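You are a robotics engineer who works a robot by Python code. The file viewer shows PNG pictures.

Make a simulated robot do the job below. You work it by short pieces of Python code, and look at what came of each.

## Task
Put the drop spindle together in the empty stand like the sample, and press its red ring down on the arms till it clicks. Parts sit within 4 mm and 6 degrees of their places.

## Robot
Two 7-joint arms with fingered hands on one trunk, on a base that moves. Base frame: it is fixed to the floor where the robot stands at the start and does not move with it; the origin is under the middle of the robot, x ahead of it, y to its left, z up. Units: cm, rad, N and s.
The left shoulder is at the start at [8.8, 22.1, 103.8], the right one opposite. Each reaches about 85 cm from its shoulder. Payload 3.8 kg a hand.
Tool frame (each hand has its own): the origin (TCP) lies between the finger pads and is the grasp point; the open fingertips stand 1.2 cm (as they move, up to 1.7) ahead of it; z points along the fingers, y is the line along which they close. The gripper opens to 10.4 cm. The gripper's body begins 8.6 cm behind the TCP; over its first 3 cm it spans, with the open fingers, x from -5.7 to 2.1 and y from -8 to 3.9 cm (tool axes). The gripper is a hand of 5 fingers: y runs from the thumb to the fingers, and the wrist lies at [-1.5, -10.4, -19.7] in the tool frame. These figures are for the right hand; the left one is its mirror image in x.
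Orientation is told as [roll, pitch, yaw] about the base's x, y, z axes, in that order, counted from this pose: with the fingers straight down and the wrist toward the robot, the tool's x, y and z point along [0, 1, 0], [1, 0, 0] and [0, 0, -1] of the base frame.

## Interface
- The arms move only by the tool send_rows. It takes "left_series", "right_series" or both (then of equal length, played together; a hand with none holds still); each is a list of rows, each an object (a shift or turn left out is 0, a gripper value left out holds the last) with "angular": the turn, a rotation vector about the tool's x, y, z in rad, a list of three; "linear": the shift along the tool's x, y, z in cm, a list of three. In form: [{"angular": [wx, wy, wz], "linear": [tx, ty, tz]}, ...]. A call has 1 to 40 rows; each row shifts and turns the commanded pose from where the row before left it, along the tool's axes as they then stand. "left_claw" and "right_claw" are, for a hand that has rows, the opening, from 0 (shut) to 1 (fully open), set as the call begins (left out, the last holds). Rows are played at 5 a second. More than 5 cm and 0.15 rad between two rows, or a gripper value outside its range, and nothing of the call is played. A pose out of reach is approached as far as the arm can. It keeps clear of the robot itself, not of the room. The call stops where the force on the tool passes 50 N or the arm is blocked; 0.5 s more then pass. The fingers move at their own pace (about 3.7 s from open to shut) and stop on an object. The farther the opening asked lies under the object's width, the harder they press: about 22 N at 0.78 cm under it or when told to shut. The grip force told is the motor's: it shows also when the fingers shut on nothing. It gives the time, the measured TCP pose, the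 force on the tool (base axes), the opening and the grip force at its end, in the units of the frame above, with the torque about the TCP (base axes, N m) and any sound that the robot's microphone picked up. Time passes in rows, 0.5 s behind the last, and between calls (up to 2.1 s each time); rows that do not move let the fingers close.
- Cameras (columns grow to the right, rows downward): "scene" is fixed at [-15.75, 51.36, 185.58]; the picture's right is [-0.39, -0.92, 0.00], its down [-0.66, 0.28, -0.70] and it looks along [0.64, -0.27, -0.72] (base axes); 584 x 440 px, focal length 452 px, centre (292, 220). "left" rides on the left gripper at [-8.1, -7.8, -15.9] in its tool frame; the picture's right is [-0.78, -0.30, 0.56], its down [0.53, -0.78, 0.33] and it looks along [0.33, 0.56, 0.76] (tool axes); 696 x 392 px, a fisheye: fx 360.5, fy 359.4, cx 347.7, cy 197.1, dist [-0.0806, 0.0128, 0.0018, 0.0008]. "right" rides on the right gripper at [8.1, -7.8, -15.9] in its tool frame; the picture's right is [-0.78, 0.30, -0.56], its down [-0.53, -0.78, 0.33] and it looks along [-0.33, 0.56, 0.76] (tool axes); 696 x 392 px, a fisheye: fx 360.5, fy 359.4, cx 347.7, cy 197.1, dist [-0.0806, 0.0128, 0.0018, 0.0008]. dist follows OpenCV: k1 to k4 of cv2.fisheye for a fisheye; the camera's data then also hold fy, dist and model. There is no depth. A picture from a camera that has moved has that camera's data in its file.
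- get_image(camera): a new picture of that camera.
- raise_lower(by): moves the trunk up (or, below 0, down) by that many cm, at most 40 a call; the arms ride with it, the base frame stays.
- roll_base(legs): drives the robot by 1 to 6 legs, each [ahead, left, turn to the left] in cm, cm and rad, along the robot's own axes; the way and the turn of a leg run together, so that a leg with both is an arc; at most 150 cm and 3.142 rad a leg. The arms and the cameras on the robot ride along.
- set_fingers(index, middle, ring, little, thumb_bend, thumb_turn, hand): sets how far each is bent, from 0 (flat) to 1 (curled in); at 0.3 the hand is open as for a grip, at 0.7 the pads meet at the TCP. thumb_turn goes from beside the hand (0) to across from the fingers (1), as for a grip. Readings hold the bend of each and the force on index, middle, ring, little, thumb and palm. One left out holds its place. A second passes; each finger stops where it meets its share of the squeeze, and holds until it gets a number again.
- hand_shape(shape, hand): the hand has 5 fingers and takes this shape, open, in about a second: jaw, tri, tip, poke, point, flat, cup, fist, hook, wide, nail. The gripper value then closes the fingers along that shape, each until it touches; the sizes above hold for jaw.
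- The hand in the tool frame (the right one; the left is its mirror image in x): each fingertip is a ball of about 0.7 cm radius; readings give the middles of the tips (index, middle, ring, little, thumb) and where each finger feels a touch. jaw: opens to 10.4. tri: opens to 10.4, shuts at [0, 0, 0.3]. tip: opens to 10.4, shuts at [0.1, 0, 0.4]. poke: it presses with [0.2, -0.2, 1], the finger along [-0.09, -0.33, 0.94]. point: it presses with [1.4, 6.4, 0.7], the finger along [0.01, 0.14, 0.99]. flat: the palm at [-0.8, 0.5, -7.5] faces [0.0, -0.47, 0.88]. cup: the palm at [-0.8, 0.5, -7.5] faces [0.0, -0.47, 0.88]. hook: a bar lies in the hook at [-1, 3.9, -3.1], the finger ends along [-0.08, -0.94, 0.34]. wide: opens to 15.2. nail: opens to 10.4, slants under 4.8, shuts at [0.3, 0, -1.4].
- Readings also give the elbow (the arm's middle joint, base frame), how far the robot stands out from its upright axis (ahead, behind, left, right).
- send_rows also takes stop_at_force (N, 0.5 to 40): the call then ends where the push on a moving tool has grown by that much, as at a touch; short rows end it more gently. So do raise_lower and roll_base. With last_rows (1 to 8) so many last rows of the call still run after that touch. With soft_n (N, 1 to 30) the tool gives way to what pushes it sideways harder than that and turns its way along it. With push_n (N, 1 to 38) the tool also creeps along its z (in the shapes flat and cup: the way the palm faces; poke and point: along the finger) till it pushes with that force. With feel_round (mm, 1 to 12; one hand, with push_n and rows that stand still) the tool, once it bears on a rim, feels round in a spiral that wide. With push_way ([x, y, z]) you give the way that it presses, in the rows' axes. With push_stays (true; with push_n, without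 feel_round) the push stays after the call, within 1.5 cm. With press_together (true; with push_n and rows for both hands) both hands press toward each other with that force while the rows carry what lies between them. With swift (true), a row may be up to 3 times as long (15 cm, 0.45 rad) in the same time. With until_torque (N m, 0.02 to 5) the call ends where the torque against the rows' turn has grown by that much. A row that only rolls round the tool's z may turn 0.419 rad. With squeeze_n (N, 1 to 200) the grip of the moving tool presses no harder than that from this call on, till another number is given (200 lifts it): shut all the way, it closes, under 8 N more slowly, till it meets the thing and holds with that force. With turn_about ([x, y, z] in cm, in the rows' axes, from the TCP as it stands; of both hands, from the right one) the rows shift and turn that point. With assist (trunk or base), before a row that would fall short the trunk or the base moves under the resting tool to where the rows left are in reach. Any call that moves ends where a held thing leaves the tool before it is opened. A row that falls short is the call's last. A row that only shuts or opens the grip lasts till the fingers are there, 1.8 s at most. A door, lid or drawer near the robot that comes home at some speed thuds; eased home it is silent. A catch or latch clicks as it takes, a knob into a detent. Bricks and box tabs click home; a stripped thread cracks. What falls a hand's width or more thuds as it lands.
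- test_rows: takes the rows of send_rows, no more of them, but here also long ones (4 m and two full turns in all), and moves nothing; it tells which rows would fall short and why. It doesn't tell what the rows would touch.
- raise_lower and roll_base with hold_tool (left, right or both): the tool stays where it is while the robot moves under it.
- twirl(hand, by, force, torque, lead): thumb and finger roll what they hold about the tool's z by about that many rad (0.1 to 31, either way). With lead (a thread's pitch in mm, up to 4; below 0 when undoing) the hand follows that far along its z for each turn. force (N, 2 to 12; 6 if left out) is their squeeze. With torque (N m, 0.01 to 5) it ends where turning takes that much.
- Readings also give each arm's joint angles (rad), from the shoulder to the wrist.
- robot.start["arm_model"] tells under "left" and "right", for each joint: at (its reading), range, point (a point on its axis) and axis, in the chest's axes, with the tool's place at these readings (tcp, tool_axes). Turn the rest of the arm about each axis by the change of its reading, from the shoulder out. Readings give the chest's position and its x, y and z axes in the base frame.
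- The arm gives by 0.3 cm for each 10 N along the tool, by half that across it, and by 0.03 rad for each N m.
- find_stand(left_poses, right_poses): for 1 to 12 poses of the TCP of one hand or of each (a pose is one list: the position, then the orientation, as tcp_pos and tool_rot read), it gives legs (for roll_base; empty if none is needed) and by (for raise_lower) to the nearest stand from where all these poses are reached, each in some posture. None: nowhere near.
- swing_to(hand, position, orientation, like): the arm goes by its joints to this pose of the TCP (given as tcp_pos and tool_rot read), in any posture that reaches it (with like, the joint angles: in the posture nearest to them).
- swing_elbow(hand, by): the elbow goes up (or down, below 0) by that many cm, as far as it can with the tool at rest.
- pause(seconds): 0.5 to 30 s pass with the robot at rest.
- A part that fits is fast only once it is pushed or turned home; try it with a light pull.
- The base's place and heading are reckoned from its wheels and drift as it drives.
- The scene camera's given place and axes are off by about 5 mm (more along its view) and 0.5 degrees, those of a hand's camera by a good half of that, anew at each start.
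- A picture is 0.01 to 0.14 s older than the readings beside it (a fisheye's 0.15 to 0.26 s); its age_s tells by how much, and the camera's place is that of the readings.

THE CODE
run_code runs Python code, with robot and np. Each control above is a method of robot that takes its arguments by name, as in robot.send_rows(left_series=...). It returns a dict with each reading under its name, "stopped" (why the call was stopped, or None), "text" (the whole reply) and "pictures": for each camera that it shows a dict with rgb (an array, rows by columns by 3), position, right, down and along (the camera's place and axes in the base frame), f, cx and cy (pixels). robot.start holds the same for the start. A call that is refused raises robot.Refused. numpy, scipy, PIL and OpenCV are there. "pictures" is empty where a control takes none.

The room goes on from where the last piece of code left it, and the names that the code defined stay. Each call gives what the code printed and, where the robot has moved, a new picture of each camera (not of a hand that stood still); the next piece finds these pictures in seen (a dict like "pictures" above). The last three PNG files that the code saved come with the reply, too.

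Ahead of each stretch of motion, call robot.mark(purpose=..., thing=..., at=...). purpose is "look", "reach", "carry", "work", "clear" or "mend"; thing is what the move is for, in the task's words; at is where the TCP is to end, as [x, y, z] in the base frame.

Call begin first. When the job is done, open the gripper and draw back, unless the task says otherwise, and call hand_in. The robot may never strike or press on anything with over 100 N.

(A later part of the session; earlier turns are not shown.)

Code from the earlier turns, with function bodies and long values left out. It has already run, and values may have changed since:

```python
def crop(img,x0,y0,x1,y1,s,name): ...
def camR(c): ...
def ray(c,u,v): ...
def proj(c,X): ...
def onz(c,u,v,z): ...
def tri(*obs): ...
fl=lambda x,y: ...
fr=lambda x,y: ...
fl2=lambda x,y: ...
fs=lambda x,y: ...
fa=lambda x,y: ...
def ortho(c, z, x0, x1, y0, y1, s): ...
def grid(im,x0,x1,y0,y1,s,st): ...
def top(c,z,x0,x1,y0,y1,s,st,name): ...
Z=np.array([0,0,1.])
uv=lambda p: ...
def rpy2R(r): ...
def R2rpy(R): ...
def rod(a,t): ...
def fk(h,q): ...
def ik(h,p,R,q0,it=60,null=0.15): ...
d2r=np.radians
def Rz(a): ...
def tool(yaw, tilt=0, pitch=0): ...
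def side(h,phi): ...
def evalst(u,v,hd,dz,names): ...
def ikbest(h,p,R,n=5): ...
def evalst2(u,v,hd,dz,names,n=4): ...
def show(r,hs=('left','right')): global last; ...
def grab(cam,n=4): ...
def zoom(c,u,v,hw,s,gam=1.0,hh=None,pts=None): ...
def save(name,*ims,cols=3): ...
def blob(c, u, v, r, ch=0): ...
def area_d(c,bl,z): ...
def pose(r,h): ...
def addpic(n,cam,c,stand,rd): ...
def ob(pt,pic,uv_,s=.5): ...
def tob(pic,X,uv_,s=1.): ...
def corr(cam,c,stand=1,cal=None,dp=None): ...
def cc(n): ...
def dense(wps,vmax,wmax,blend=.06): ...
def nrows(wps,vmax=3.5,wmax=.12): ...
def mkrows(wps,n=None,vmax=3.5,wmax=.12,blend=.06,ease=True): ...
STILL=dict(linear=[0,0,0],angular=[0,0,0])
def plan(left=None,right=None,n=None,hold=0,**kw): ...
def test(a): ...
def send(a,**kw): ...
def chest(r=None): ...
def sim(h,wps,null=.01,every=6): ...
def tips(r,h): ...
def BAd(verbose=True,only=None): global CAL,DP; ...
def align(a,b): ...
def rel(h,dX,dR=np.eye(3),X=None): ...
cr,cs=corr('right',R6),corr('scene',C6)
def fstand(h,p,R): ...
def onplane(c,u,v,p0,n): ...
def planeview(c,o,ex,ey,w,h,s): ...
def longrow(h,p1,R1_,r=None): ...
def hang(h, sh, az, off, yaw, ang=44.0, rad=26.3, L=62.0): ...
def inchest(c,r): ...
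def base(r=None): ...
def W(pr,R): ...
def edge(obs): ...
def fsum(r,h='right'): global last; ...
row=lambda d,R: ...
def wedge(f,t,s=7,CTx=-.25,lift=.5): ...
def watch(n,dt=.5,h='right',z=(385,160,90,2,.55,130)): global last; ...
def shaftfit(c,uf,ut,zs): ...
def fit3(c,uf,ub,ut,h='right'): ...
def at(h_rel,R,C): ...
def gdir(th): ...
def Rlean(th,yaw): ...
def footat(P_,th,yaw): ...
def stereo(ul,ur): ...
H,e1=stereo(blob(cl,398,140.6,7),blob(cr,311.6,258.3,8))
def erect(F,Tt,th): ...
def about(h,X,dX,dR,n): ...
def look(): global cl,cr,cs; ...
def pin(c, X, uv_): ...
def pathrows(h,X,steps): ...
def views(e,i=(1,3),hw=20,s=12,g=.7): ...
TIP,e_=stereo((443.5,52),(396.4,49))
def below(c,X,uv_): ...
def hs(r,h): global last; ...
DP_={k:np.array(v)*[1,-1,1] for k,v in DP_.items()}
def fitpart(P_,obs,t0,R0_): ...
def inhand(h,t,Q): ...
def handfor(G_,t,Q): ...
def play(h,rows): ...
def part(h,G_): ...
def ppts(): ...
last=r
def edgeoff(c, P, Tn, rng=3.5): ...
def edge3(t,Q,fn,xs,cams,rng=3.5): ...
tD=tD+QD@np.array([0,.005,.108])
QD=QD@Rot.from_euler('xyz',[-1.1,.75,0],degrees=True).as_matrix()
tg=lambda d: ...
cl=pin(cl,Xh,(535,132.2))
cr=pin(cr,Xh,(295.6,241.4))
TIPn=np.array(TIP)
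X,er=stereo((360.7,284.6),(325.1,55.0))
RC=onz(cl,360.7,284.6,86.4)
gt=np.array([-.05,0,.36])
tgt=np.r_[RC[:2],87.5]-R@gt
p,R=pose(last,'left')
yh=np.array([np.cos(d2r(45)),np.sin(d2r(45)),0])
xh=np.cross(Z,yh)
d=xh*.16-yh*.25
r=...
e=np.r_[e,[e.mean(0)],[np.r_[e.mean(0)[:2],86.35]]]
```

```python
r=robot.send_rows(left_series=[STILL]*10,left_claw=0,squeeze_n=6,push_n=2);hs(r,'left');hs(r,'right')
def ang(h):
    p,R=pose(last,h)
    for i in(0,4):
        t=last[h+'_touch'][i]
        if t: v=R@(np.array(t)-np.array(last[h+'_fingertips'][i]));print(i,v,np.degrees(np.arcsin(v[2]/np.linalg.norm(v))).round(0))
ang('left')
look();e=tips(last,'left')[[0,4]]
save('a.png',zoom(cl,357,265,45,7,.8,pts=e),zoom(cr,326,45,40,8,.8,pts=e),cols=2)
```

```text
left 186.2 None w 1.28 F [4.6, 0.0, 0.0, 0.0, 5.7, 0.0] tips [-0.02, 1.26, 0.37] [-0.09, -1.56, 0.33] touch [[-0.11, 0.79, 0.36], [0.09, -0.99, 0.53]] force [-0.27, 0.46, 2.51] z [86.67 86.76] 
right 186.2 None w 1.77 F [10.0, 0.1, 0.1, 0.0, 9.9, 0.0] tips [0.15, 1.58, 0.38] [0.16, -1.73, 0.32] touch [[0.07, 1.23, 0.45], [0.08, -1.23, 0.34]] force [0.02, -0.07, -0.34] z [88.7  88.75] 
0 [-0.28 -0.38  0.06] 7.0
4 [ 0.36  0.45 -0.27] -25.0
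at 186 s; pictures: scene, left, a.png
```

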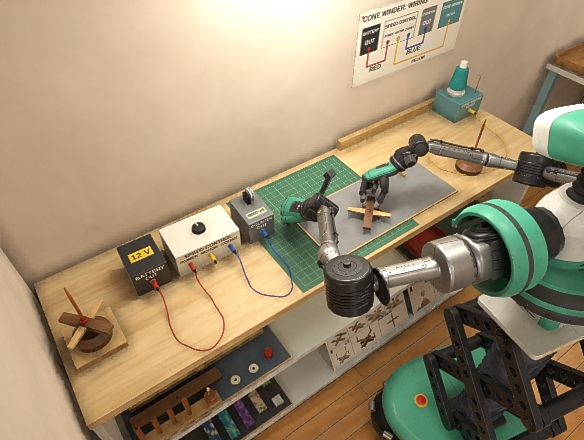

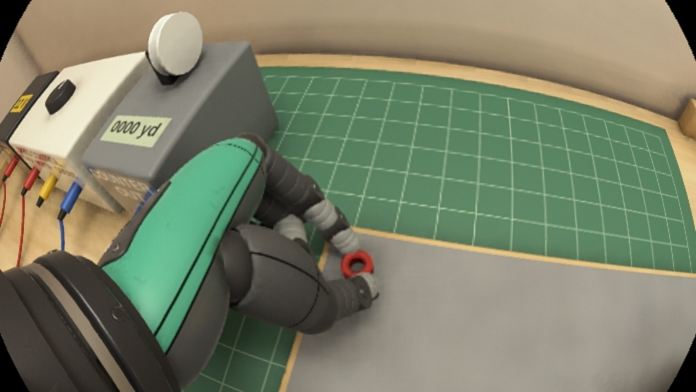

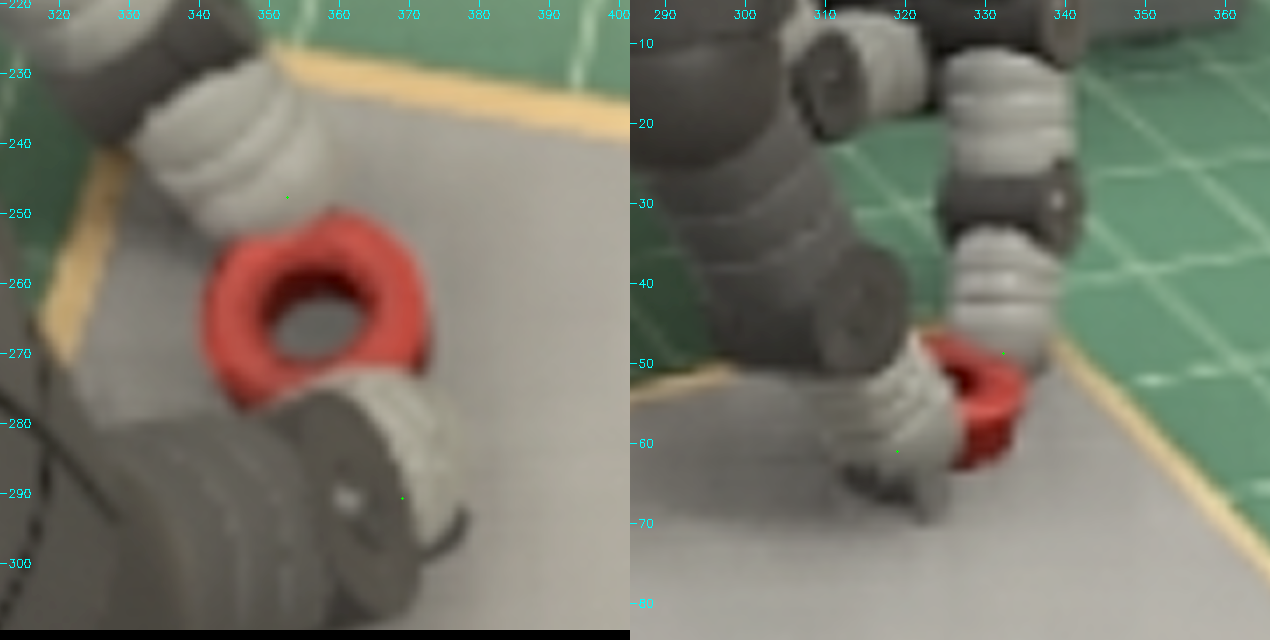

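```python
p,R=pose(last,'left');ring0=cl['rgb'].copy()
robot.mark(purpose='carry',thing='red ring',at=[float(v) for v in p+Z*2])
r=robot.send_rows(left_series=[row(Z*.3,R),row(Z*.5,R),row(Z*.7,R),row(Z*.5,R),STILL,STILL]);hs(r,'left');hs(r,'right');ang('left')
look();e=tips(last,'left')[[0,4]]
save('a.png',zoom(cl,357,265,45,7,.8,pts=e),zoom(cr,326,35,40,8,.8,pts=e),cols=2);save('b.png',cr['rgb'])
```

```text
left 187.7 None w 1.28 F [2.8, 0.0, 0.0, 0.1, 2.6, 0.0] tips [0.03, 1.31, 0.36] [-0.09, -1.56, 0.33] touch [[-0.11, 0.8, 0.47], [0.0, -0.9, 0.3]] force [0.11, 0.38, -0.12] z [88.64 88.74] 
right 187.7 None w 1.77 F [9.9, 0.1, 0.0, 0.0, 10.0, 0.0] tips [0.15, 1.58, 0.38] [0.16, -1.73, 0.32] touch [[0.06, 1.25, 0.46], [0.11, -1.19, 0.37]] force [-0.09, -0.2, -0.05] z [88.69 88.74] 
0 [-0.24 -0.48 -0.03] -3.0
4 [ 0.4   0.53 -0.02] -2.0
at 188 s; pictures: scene, left, a.png, b.png
```

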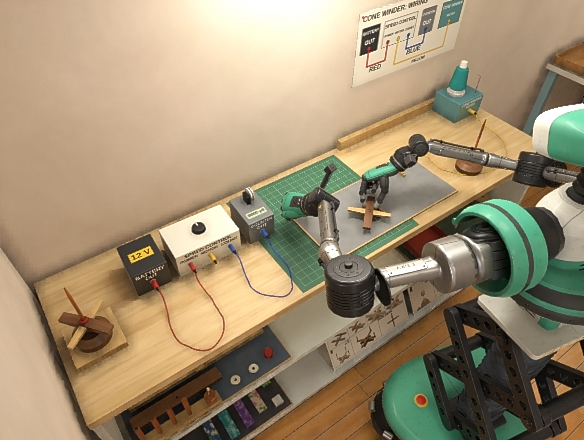

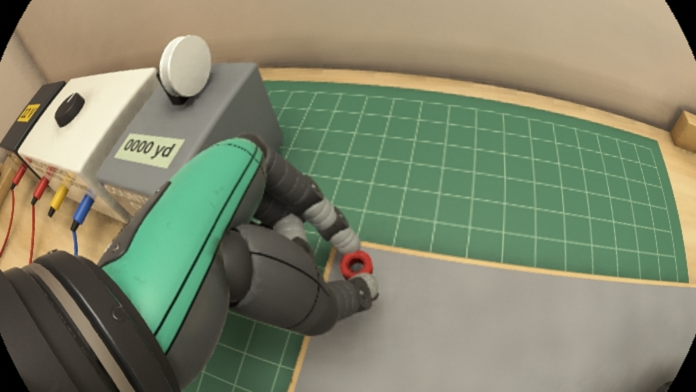

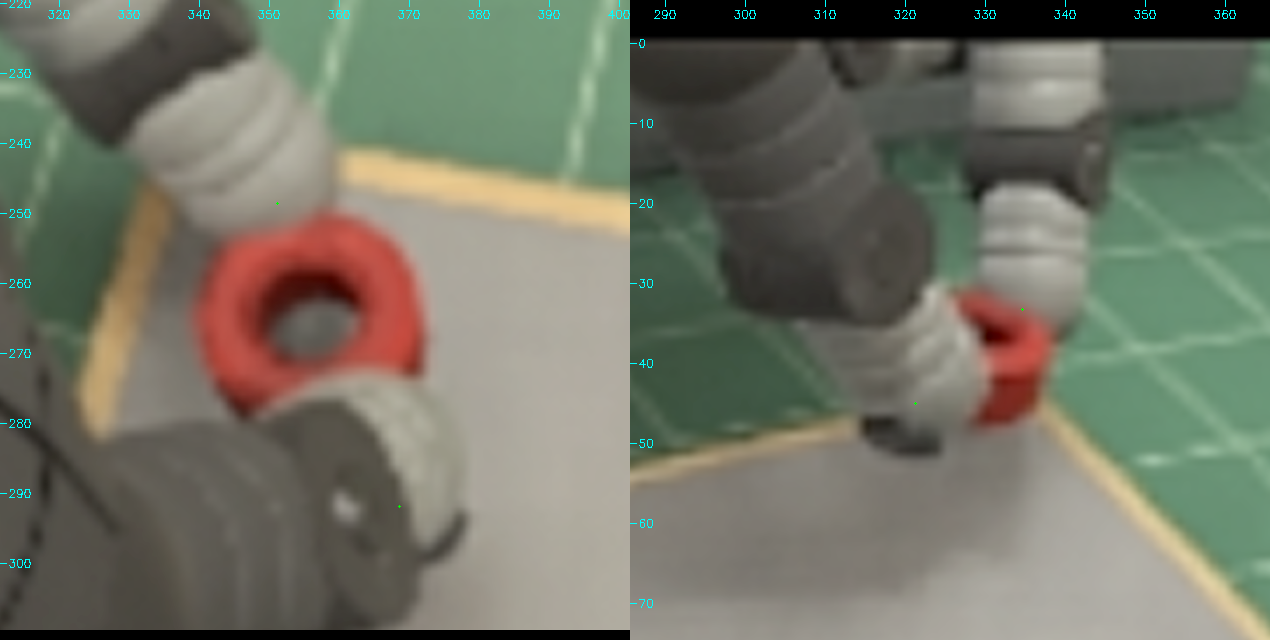

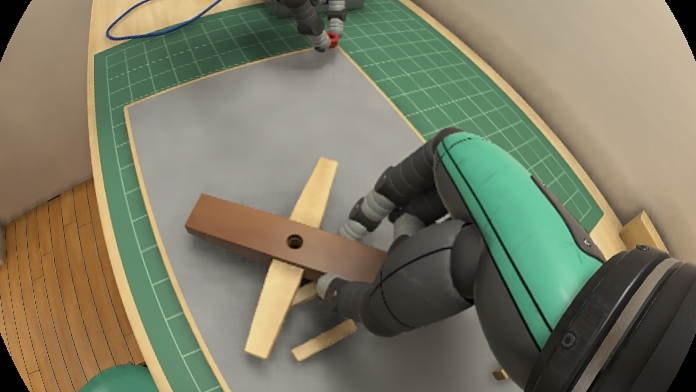

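```python
save('a.png',zoom(cr,198,214,25,8),zoom(cr,295,242,15,13,.7),zoom(cr,257,352,20,10),zoom(cr,329,163,20,10,.8),zoom(cs,369,213,25,8,.8),zoom(cr,375,265,25,8,.7))
print(last['left_finger_force'],last['left_bend'])
```

```text
3.0 [0.64, 0.98, 0.99, 1.0, 0.65, 1.0]
at 188 s; pictures: a.png
```

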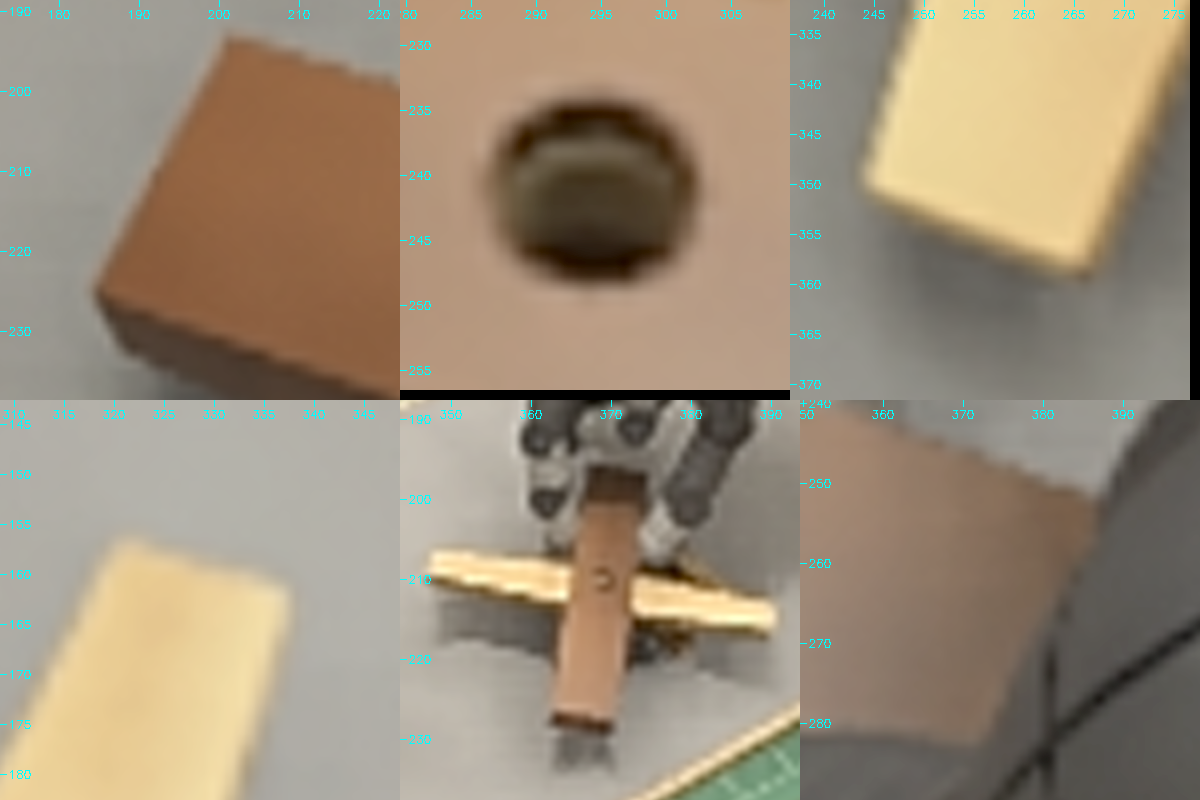

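```python
CP_=dict(DP_)
CP_.update(Nl=np.array([.58,6.5,.27]),Nr=np.array([-.58,6.5,.27]),Tl=np.array([.58,-6.5,.27]),Tr=np.array([-.58,-6.5,.27]))
oC=[(cr,'h',(294.3,241.3)),(cr,'lf',(201,192.8)),(cr,'ln',(184,225.2)),(cr,'lnb',(188.3,232.8)),(cr,'Nl',(243.6,350.2)),(cr,'Nr',(266.6,358.7)),(cr,'Tl',(320.3,156.1)),(cr,'Tr',(337.8,161.2))]
tC,QC=fitpart(CP_,oC,tD,QD)
e=np.array([tC+QC@v for v in CP_.values()])
save('a.png',zoom(pin(cs,tC+QC@CP_['h'],(368.9,209.9)),369,213,25,16,.8,pts=e))
GC=inhand('right',tC,QC)
print(TIP,H)
for yw in(-38,):
    Qe=Rz(yw+90);Qm=Rz(145-35)
    wr=[handfor(GC,tC+[0.5,-1.5,4],Rz(145)),handfor(GC,[71,-30,102],Rz(100)),handfor(GC,TIPn+[0,3,2.6],Qe)]
    sim('right',wr,every=8);test(plan(right=wr))
```

```text
t [64.58 -7.87 88.28] rpy [ -0.16   3.4  145.06] res [ 0.5 -0.3  0.5  0.3  0.2  0.1 -0.3 -0.4  0.5  0.5 -0.8 -0.  -0.1 -0.  -0.4 -0.1]
[ 73.21 -52.27 104.79] [ 73.21 -52.13  88.48]
   8 [ 1.25  0.29 -1.1   1.53  1.27 -1.09  0.5 ] e0.000 m0.69 elbow [ 36.1  -67.48 104.16] wrist [ 59.17 -45.36 112.14]
   16 [ 1.26  0.57 -1.02  1.81  1.14 -1.16  0.88] e0.000 m0.70 elbow [ 32.08 -74.59 105.62] wrist [ 54.31 -52.81 116.4 ]
   24 [ 1.27  0.79 -0.94  1.99  1.05 -1.27  1.2 ] e0.000 m0.52 elbow [ 27.79 -79.26 107.69] wrist [ 49.92 -58.19 120.  ]
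   32 [ 1.29  0.97 -0.89  2.12  0.97 -1.42  1.5 ] e0.000 m0.39 elbow [ 23.91 -82.08 109.71] wrist [ 46.05 -61.23 122.37]
   40 [ 1.35  1.09 -0.88  2.16  0.93 -1.59  1.74] e0.000 m0.36 elbow [ 21.1  -83.59 111.73] wrist [ 44.   -63.78 124.69]
every row is in reach
right fingertips at the last pose, as now bent (base frame): [[72.8, -52.3, 107.6], [69.1, -54.0, 112.8], [67.7, -55.2, 112.6], [66.8, -56.1, 112.4], [70.3, -50.2, 107.7]]
at 188 s; pictures: scene, a.png
```

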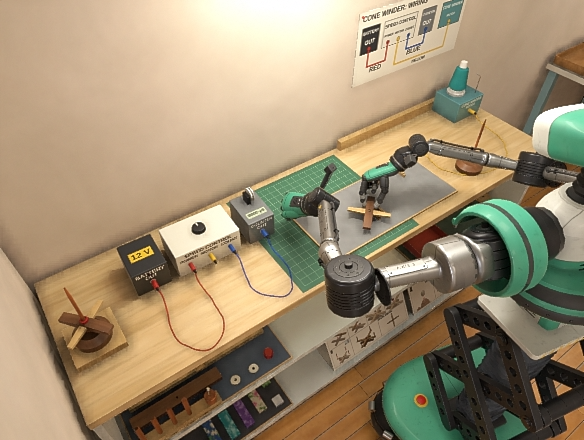

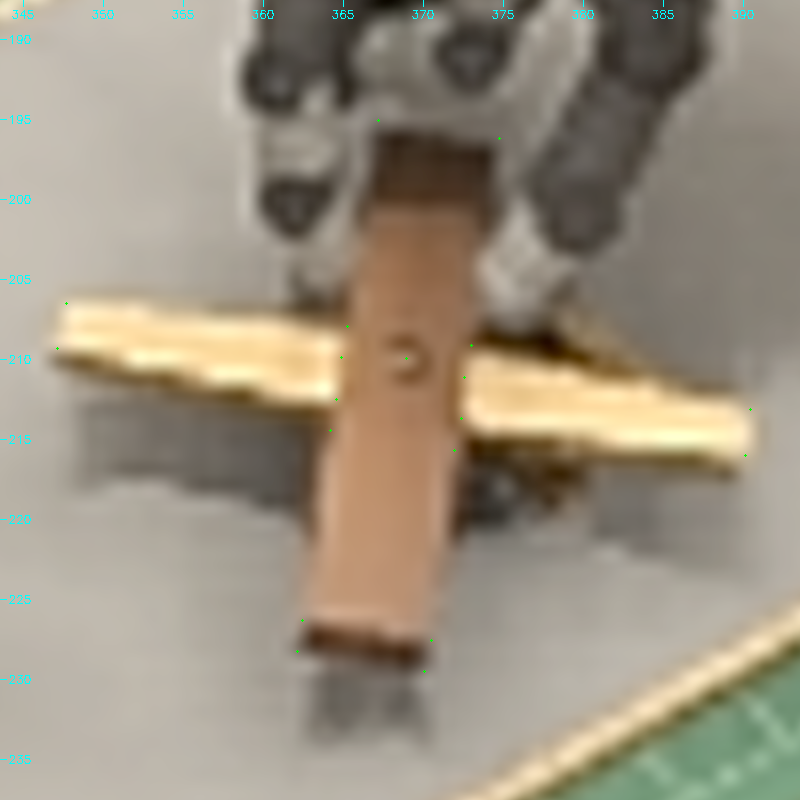

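```python
def redc(c,u=357,v=265,r=26):
    im=c['rgb'][v-r:v+r,u-r:u+r].astype(float);m=(im[...,0]>1.6*im[...,1]+10)&(im[...,0]>60);y,x=np.nonzero(m);return round(x.mean()+u-r,2),round(y.mean()+v-r,2),len(x)
print(redc(cl))
r=robot.pause(seconds=2);hs(r,'left');ang('left');look();print(redc(cl))
```

```text
(np.float64(355.13), np.float64(263.44), 549)
left 189.7 None w 1.28 F [2.7, 0.1, 0.0, 0.0, 2.7, 0.1] tips [0.03, 1.31, 0.36] [-0.09, -1.56, 0.33] touch [[-0.11, 0.79, 0.41], [-0.03, -0.84, 0.31]] force [-0.02, 0.28, -0.21] z [88.63 88.73] 
0 [-0.26 -0.47  0.02] 3.0
4 [ 0.47  0.55 -0.02] -1.0
(np.float64(355.17), np.float64(263.46), 556)
at 190 s; pictures: scene
```

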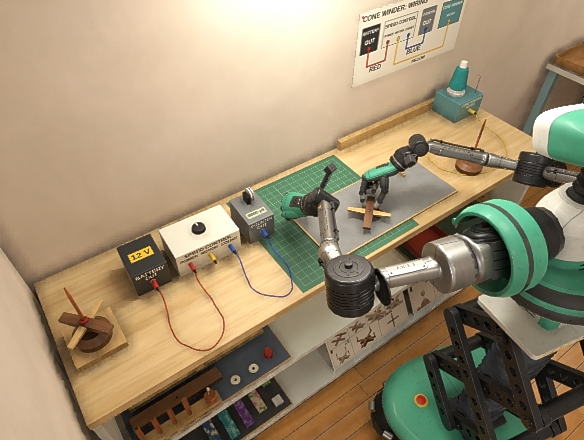

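```python
def camat(h,c,p1,R1):
    p,R=pose(last,h);dR=R1@R.T;c=dict(c);c['position']=p1+dR@(np.array(c['position'])-p)
    for k in('right','down','along'):c[k]=dR@np.array(c[k])
    return c
Qe=Rz(52);th=TIPn-Qe@np.array([2,-3.5,-2.2])
wr=[handfor(GC,tC+[0.5,-1.5,3.5],Rz(145)),handfor(GC,[68,-28,102],Rz(100)),handfor(GC,th+[-.5,8,0],Rz(62)),handfor(GC,th,Qe)]
c2=camat('right',cr,*wr[-1]);print('right cam',c2['position'],proj(c2,TIPn))
for p1,R1 in(([71,-30,103],tool(0,-28)),([70,-32,104],tool(-10,-28)),([68,-30,103],tool(-15,-32)),([68,-30,101],tool(-20,-35))):
    c1=camat('left',cl,np.array(p1,float),R1);print(p1,c1['position'],proj(c1,np.array([TIPn,TIPn+Z*3,th,TIPn-Z*13])).round().tolist())
p,R=pose(last,'left')
wl=[(p+[0,-6,3],R),(np.array([70,-18,96.]),tool(15,-28)),(np.array([68.5,-31,104.]),tool(-15,-28))]
sim('left',wl,every=8)
a=plan(left=wl,right=wr,vmax=2.2,wmax=.08,hold=2);print(len(a['left_series']));test(a)
for (pl,Rl),(pr,Rr) in list(zip(play('left',a['left_series']),play('right',a['right_series'])))[::4]:
    print(pl,pr,np.linalg.norm(camat('left',cl,pl,Rl)['position']-camat('right',cr,pr,Rr)['position']).round(1))
```

```text
right cam [ 61.36 -48.97 125.27] [[283.47 206.92]]
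[71, -30, 103] [ 63.29 -29.66 121.18] [[615.0, 120.0], [628.0, 92.0], [653.0, 141.0], [564.0, 208.0]]
[70, -32, 104] [ 62.47 -30.33 122.18] [[557.0, 98.0], [566.0, 69.0], [597.0, 112.0], [521.0, 189.0]]
[68, -30, 103] [ 60.97 -26.46 121.12] [[533.0, 70.0], [541.0, 43.0], [572.0, 78.0], [501.0, 163.0]]
[68, -30, 101] [ 61.63 -24.97 119.01] [[518.0, 51.0], [525.0, 24.0], [559.0, 56.0], [485.0, 149.0]]
   8 [ 1.19  1.45 -1.22  2.08  0.78 -0.97  1.77] e0.000 m0.43 elbow [ 33.07  13.75 113.15] wrist [ 56.86  -8.67 109.11]
   16 [ 1.22  1.33 -1.2   2.16  0.8  -1.03  1.69] e0.000 m0.35 elbow [ 35.78  12.2  111.85] wrist [ 55.12 -14.43 110.7 ]
   24 [ 1.26  1.15 -1.19  2.19  0.83 -1.1   1.61] e0.000 m0.33 elbow [ 39.64   9.16 110.23] wrist [ 53.89 -20.46 112.29]
   32 [ 1.36  0.97 -1.17  2.12  0.99 -1.12  1.39] e0.000 m0.39 elbow [ 43.52   5.13 110.03] wrist [ 54.23 -25.44 115.95]
   40 [ 1.47  0.74 -1.15  1.96  1.23 -1.13  1.1 ] e0.000 m0.55 elbow [ 47.25  -0.47 111.14] wrist [ 55.84 -30.78 120.71]
28
every row is in reach
left fingertips at the last pose, as now bent (base frame): [[69.8, -31.4, 103.7], [69.1, -27.7, 108.4], [69.4, -25.8, 108.3], [69.6, -24.5, 108.2], [67.1, -30.7, 103.8]]
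right fingertips at the last pose, as now bent (base frame): [[68.8, -54.7, 107.2], [65.1, -56.4, 112.4], [63.7, -57.7, 112.2], [62.8, -58.5, 112.0], [66.3, -52.6, 107.3]]
[72.41 10.6  89.27] [66.91 -9.95 89.59] 21.9
[72.23  4.04 91.99] [ 67.6  -15.71  94.67] 20.7
[71.53 -3.27 93.44] [ 68.01 -23.25  98.61] 20.4
[ 70.77 -10.62  94.72] [ 68.28 -30.75 102.29] 20.0
[ 70.01 -17.84  96.38] [ 67.9  -37.98 104.85] 19.2
[ 69.27 -24.35  99.91] [ 67.44 -45.27 106.99] 19.0
[ 68.57 -30.42 103.64] [ 67.4  -53.1  107.51] 20.3
at 190 s; pictures: scene
```

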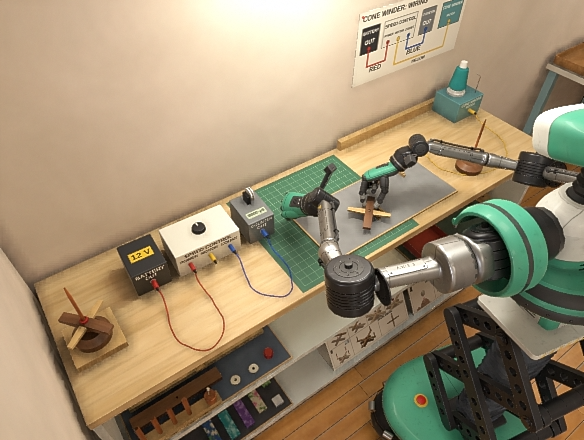

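```python
wl=[(p+[0,-6,3],R),(np.array([70.5,-18,95.]),tool(18,-28)),(np.array([69,-31,103.]),tool(-10,-28))]
a=plan(left=wl,right=wr,vmax=2.2,wmax=.08,hold=3)
robot.mark(purpose='carry',thing='crossed arms to the shaft tip (ring follows in the left hand)',at=[float(v) for v in wr[-1][0]])
r=robot.send_rows(**a);hs(r,'left');hs(r,'right');look();print(redc(cl))
tC,QC=part('right',GC);e=np.array([tC+QC@v for v in CP_.values()]+[TIPn])
save('a.png',zoom(cl,*proj(cl,tC)[0],80,4,.8,pts=e),zoom(cr,290,250,110,3,.8,pts=e),cols=2)
```

```text
left 195.5 None w 1.28 F [2.7, 0.1, 0.0, 0.0, 2.7, 0.0] tips [0.03, 1.31, 0.36] [-0.09, -1.56, 0.33] touch [[-0.12, 0.82, 0.38], [0.02, -0.99, 0.36]] force [-0.04, -0.23, 0.11] z [102.62 102.7 ] 
right 195.5 None w 1.76 F [9.9, 0.0, 0.0, 0.1, 9.9, 0.0] tips [0.15, 1.58, 0.38] [-0.03, -1.74, 0.27] touch [[0.04, 1.17, 0.4], [0.08, -1.12, 0.38]] force [-0.03, 0.14, -0.18] z [107.19 107.23] 
(np.float64(355.51), np.float64(263.55), 469)
at 196 s; pictures: scene, right, left, a.png
```

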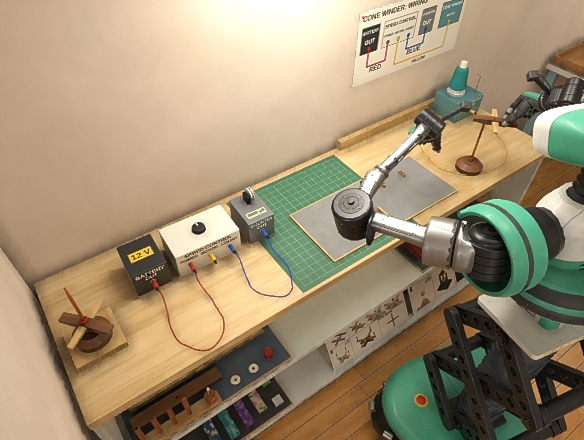

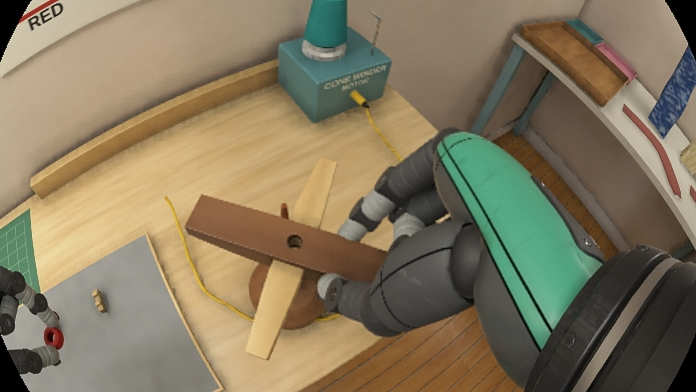

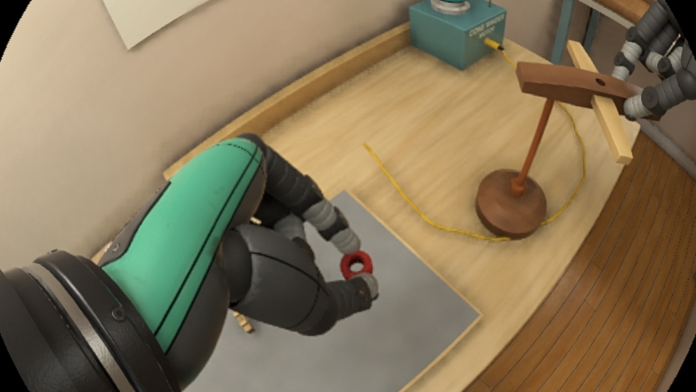

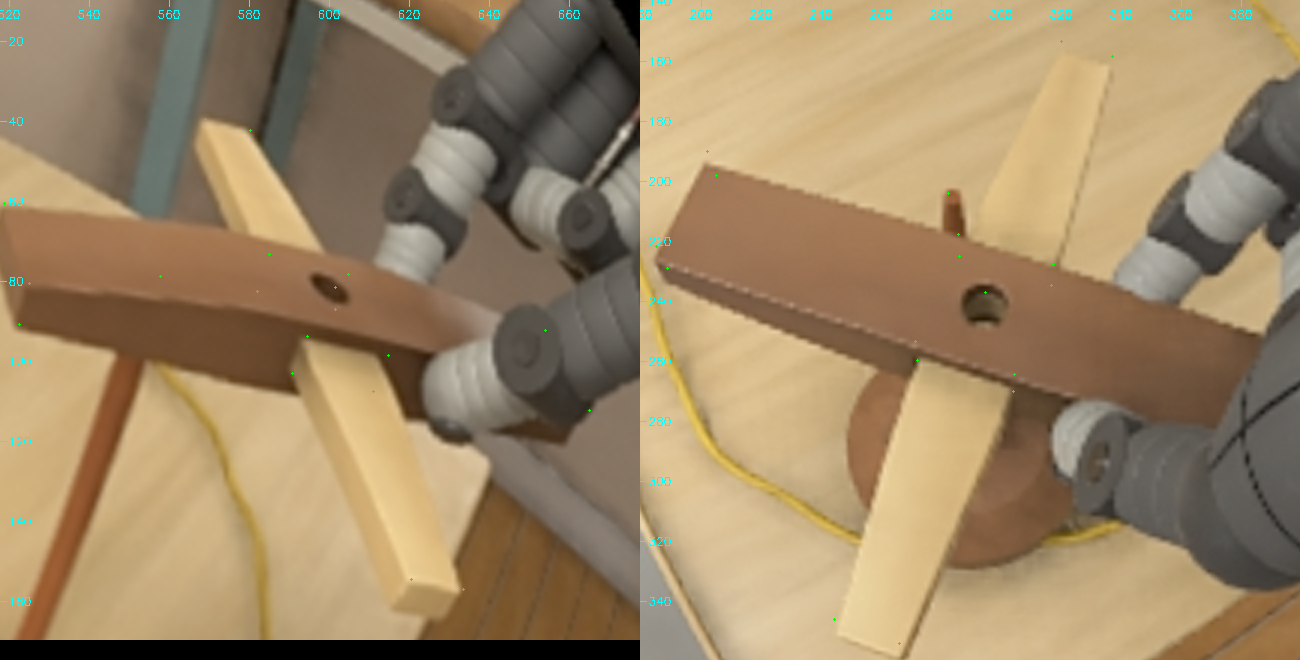

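```python
save('a.png',zoom(cl,600,82,15,13,.7),zoom(cl,523,76,20,10,.7),zoom(cl,622,157,15,13,.8),zoom(cl,574,44,15,13,.8),zoom(cr,285,208,15,13,.8),zoom(cr,295,242,15,13,.7))
save('b.png',zoom(cr,198,214,25,8),zoom(cr,257,352,20,10),zoom(cr,329,163,20,10,.8),zoom(cr,50,338,25,8,.8))
def shaftline(c,v0,v1,step=4,hw=9):
    # centre of the reddish shaft in picture rows
    P=proj(c,np.array([np.array(H)+(TIPn-np.array(H))*s for s in np.linspace(0,1.1,60)]));o=np.argsort(P[:,1]);out=[]
    for v in range(v0,v1,step):
        u=int(round(np.interp(v,P[o,1],P[o,0])));g=c['rgb'][v,u-hw:u+hw+1,1].astype(float)
        j=g.argmin();l=(g[:2].mean()+g[j])/2+8;r_=(g[-2:].mean()+g[j])/2
        a=j
        while a>0 and g[a]<l:a-=1
        b=j
        while b<len(g)-1 and g[b]<r_:b+=1
        ua=a+(g[a]-l)/(g[a]-g[a+1]);ub=b-(g[b]-r_)/(g[b]-g[b-1]);out.append((u-hw+(ua+ub)/2,v,ub-ua))
    return np.array(out)
SL=shaftline(cl,102,172,5);print(SL)
```

```text
[[549.17 102.     8.44]
 [547.62 107.     8.51]
 [546.07 112.     8.58]
 [544.37 117.     8.26]
 [542.66 122.     8.23]
 [540.85 127.     8.1 ]
 [539.15 132.     8.03]
 [537.36 137.     8.02]
 [535.53 142.     7.99]
 [533.53 147.     7.75]
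 [531.75 152.     7.8 ]
 [529.81 157.     7.58]
 [527.82 162.     7.62]
 [525.84 167.     7.82]]
at 196 s; pictures: a.png, b.png
```

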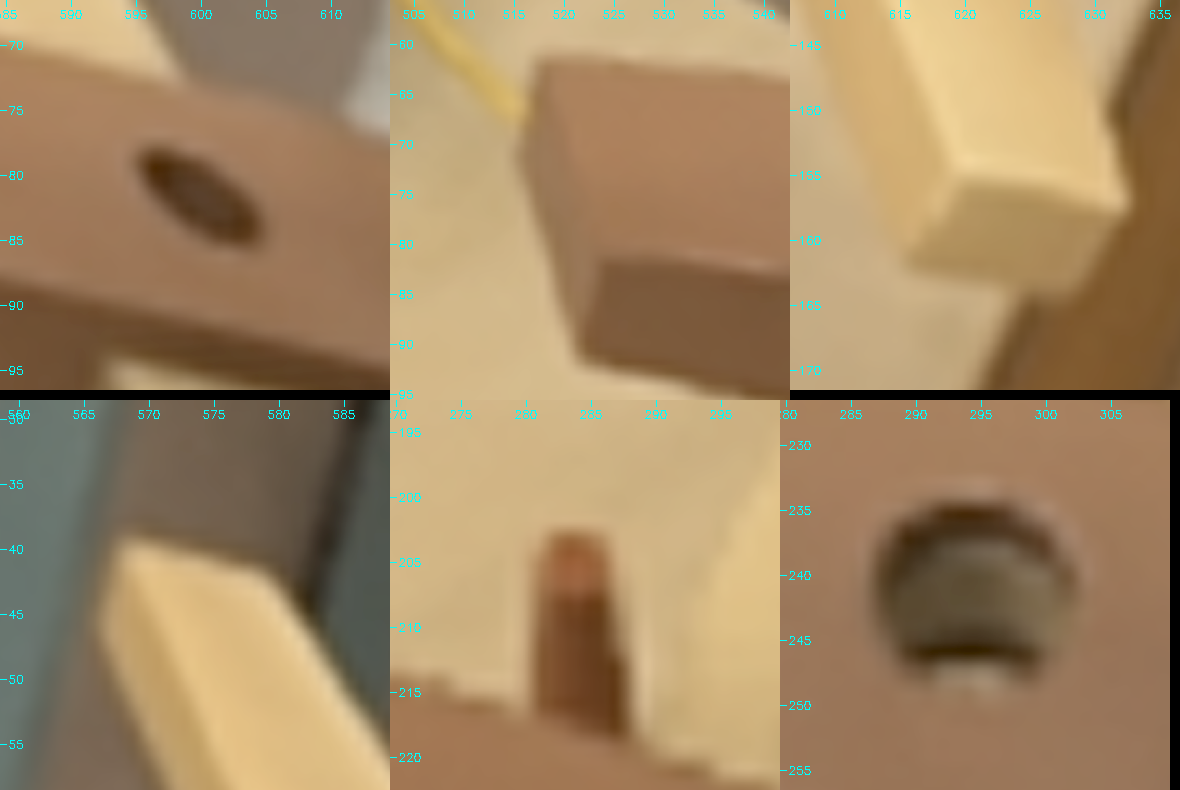

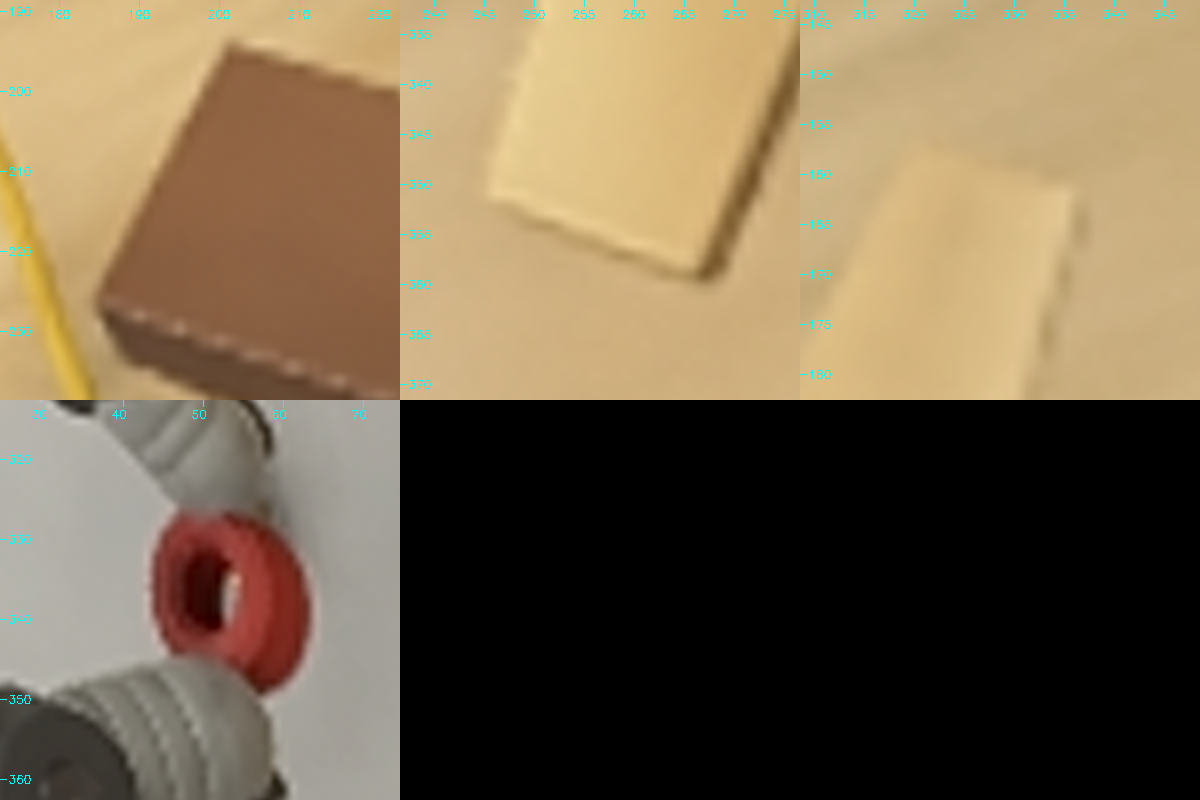

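```python
Xh,er=stereo((599.8,81.7),(294.5,241.3));print(Xh,er,tC+QC@CP_['h'])
cl=pin(cl,Xh,(599.8,81.7));cr=pin(cr,Xh,(294.5,241.3))
oC=[(cr,'h',(294.5,241.3)),(cr,'lf',(201.3,193.6)),(cr,'ln',(184.5,225.8)),(cr,'lnb',(188.5,233.5)),(cr,'Nl',(245,351)),(cr,'Nr',(266.3,358.5)),(cr,'Tl',(320,156.8)),(cr,'Tr',(336.5,161.6)),
(cl,'h',(599.8,81.7)),(cl,'lf',(517.5,61.2)),(cl,'ln',(524,81)),(cl,'lnb',(521.3,91.7)),(cl,'lfb',(515.3,71.3)),(cl,'Nl',(619.3,154.8)),(cl,'Nr',(632.6,157.6)),(cl,'Tl',(567.6,39)),(cl,'Tr',(579.5,41.8))]
tC,QC=fitpart(CP_,oC,tC,QC)
def planeof(c,SL):
    D=np.array([ray(c,u,v)[1] for u,v,_ in SL]);n=np.linalg.svd(D)[2][-1];return np.array(c['position']),n,(D@n*360).round(1)
o1,n1,res=planeof(cl,SL);print(n1,res)
o,d=ray(cr,283.6,205.1);T=o+d*((o1-o)@n1)/(d@n1);print('tip',T,'rel',T-tC,'by z',onz(cr,283.6,205.1,104.79))
```

```text
[ 69.21 -51.72 107.66] [0.13, 0.13] [ 69.25 -51.8  107.79]
t [ 69.16 -51.71 106.88] rpy [ 0.01  0.3  52.27] res [-0.   0.2  0.4  0.7  0.2  0.6  0.  -0.1 -0.2 -0.5  0.  -0.2 -0.6 -0.   0.   0.1  0.6 -0.3 -0.  -0.3 -0.4  0.  -0.1 -0.4  0.3 -0.5  0.   0.3 -0.1 -0.1  0.4
  0.2 -0.4 -0. ]
[ 0.89  0.46 -0.  ] [ 0.1  0.  -0.1 -0.  -0.   0.  -0.  -0.1 -0.1  0.1 -0.  -0.   0.   0. ]
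tip [ 73.24 -52.32 104.8 ] rel [ 4.08 -0.62 -2.09] by z [ 73.24 -52.32 104.79]
at 196 s; pictures: none, as the robot has not moved
```

```python
GC=inhand('right',tC,QC);TIP2=T.copy();cl_prev,cr_prev=cl,cr
dxy=np.array([4.05,-.61,0])
steps=[(dxy*f+Z*z,np.eye(3)) for f,z in((.1,0),(.22,-.05),(.34,-.1),(.46,-.15),(.58,-.2),(.7,-.25),(.82,-.3),(.92,-.4),(.98,-.55),(1,-.75),(1,-.95),(1,-1.15),(1,-1.35),(1,-1.55))]
rows=pathrows('right',tC,steps)+[STILL]*2
robot.mark(purpose='carry',thing='crossed arms onto the shaft',at=[float(v) for v in play('right',rows)[-1][0]])
r=robot.send_rows(right_series=rows,stop_at_force=2);hs(r,'right');hs(r,'left');look()
tC,QC=part('right',GC)
save('a.png',zoom(cl,*proj(cl,tC)[0],80,4,.8),zoom(cr,295,242,20,16,.7),cols=2)
```

```text
right 198.9 None w 1.76 F [9.9, 0.0, 0.0, 0.0, 9.9, 0.0] tips [0.15, 1.58, 0.38] [-0.03, -1.74, 0.27] touch [[0.13, 1.21, 0.34], [0.09, -1.2, 0.27]] force [0.32, -0.07, -0.39] z [105.72 105.76] 
left 198.9 None w 1.28 F [2.7, 0.0, 0.0, 0.0, 2.7, 0.1] tips [0.03, 1.31, 0.36] [-0.09, -1.56, 0.33] touch [[-0.11, 0.81, 0.37], [0.07, -0.95, 0.33]] force [-0.19, -0.01, -0.23] z [102.61 102.69]
at 199 s; pictures: scene, right, a.png
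```

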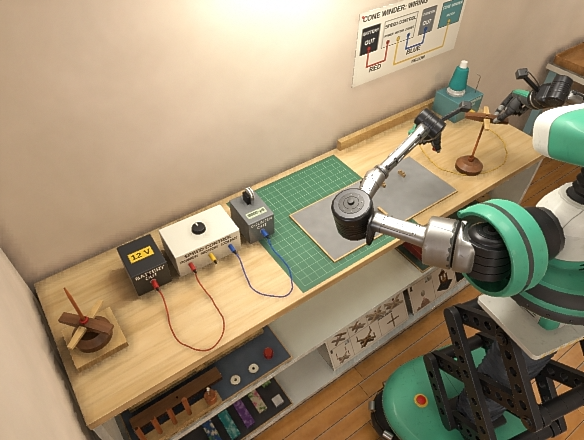

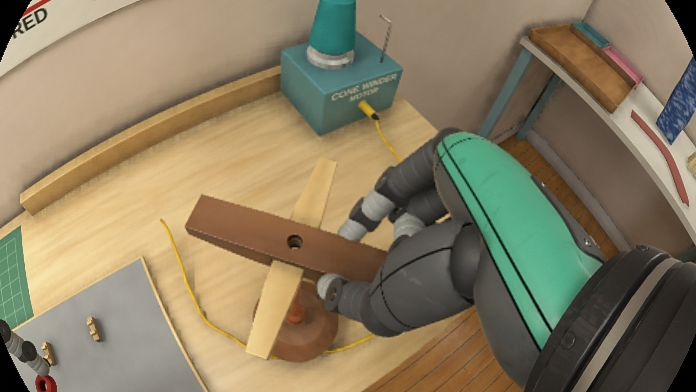

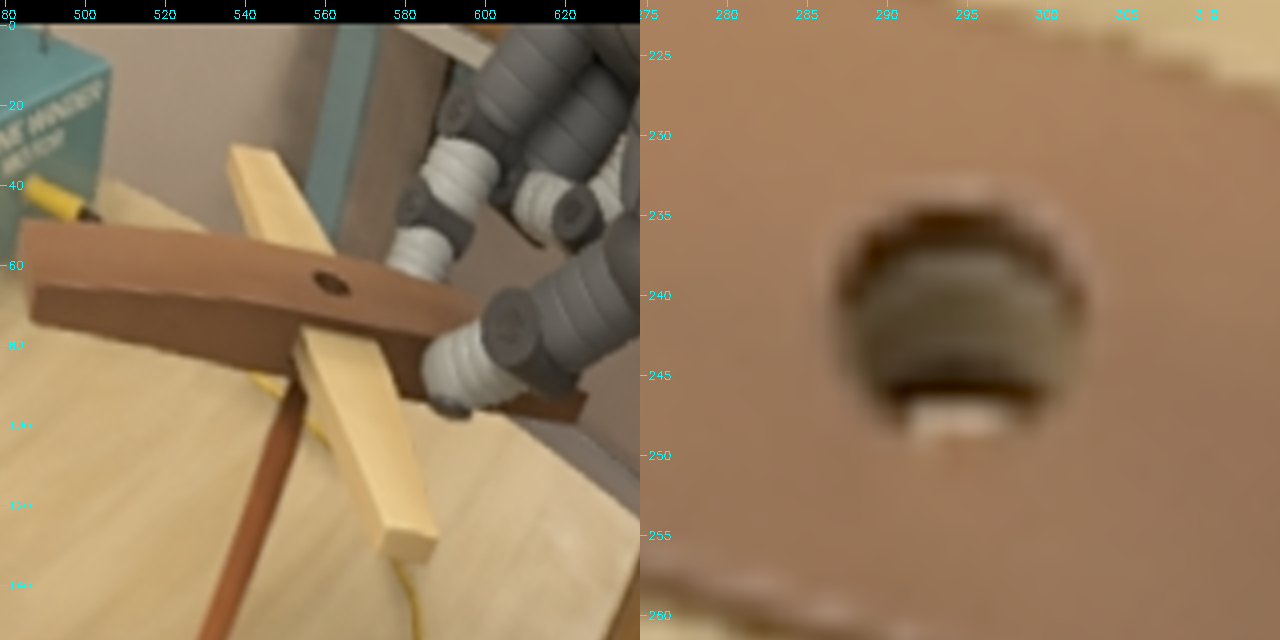

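```python
p,R=pose(last,'right')
r=robot.send_rows(right_series=[row(-Z*.3,R)]*5+[STILL]*2,stop_at_force=2);hs(r,'right');look()
tC,QC=part('right',GC)
save('a.png',zoom(cl,*proj(cl,tC+Z*.85)[0],20,16,.7),zoom(cr,295,242,20,16,.7),cols=2)
```

```text
right 200.5 None w 1.76 F [10.0, 0.0, 0.0, 0.1, 9.9, 0.0] tips [0.15, 1.58, 0.38] [-0.03, -1.74, 0.27] touch [[0.08, 1.28, 0.44], [0.11, -1.2, 0.26]] force [0.31, -0.41, -0.66] z [104.17 104.21]
at 201 s; pictures: scene, right, a.png
```

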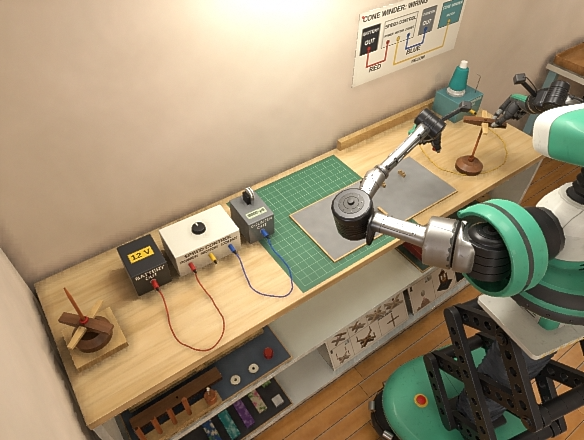

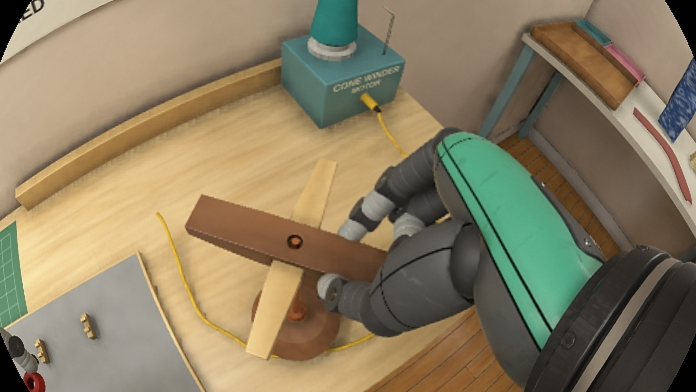

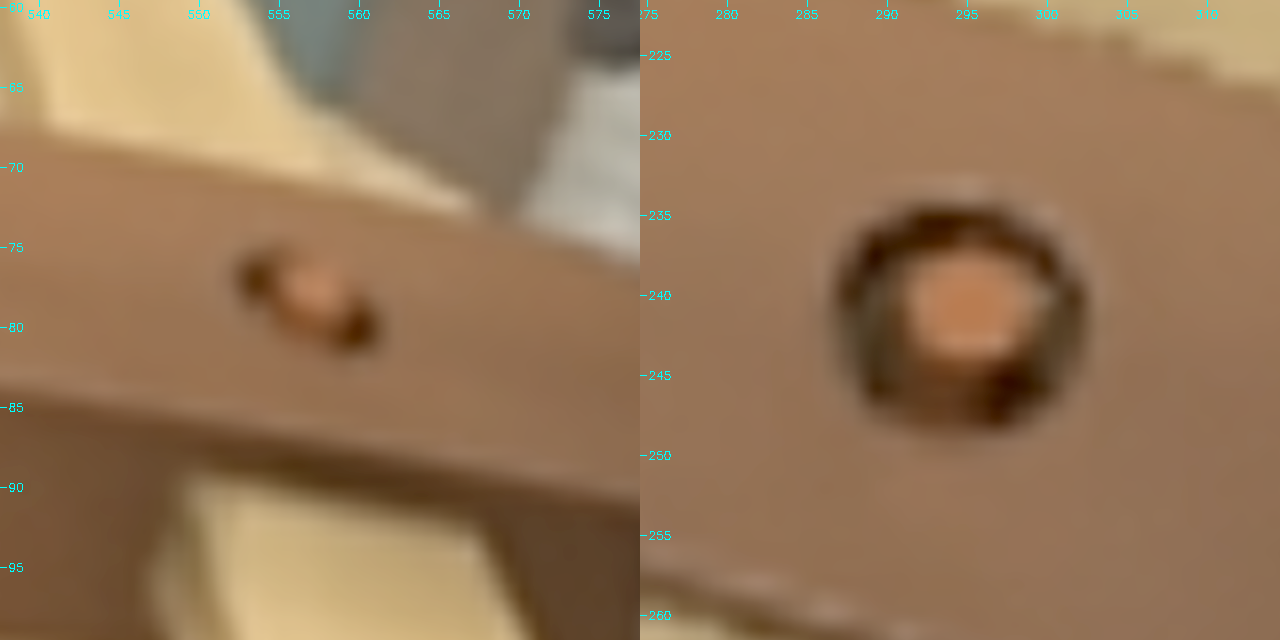

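```python
p,R=pose(last,'right');ax=np.array([0,.08/13,-1]);p_top=p.copy()
rows=[row(ax*.5,R)]*25+[row(ax*.3,R),row(ax*.15,R)]+[STILL]*2
sim('right',[play('right',rows)[-1]],every=20);test(dict(right_series=rows))
robot.mark(purpose='carry',thing='crossed arms down the shaft onto its bead',at=[float(v) for v in play('right',rows)[-1][0]])
r=robot.send_rows(right_series=rows,stop_at_force=2.5);hs(r,'right');hs(r,'left');print(pose(last,'right')[0]-p_top);look()
tC,QC=part('right',GC)
save('a.png',zoom(cl,*proj(cl,tC)[0],64,5,.7),zoom(cs,*proj(cs,tC)[0],32,10,.7),cols=2)
```

```text
20 [ 1.03  1.22 -0.86  2.19  0.77 -1.34  1.77] e0.000 m0.32 elbow [ 16.22 -84.44 109.34] wrist [ 43.46 -66.76 114.82]
   40 [ 0.91  1.21 -0.93  2.17  0.61 -1.21  1.84] e0.000 m0.35 elbow [ 15.54 -84.17 107.79] wrist [ 43.47 -66.72 108.35]
every row is in reach
right fingertips at the last pose, as now bent (base frame): [[72.8, -55.3, 91.3], [69.1, -57.0, 96.4], [67.7, -58.2, 96.3], [66.8, -59.1, 96.1], [70.2, -53.2, 91.3]]
right 206.5 None w 1.87 F [10.3, 0.0, 0.1, 0.0, 10.4, 0.0] tips [0.12, 1.79, 0.42] [0.03, -1.62, 0.31] touch [[0.17, 1.34, 0.39], [0.05, -1.16, 0.31]] force [0.04, -0.07, -0.81] z [91.08 91.16] 
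left 206.5 None w 1.28 F [2.7, 0.0, 0.0, 0.1, 2.7, 0.0] tips [0.03, 1.31, 0.36] [-0.09, -1.56, 0.33] touch [[-0.2, 0.8, 0.41], [0.01, -0.85, 0.35]] force [-0.28, 0.06, -0.25] z [102.61 102.69] 
[  0.01   0.12 -13.04]
at 207 s; pictures: scene, right, a.png
```

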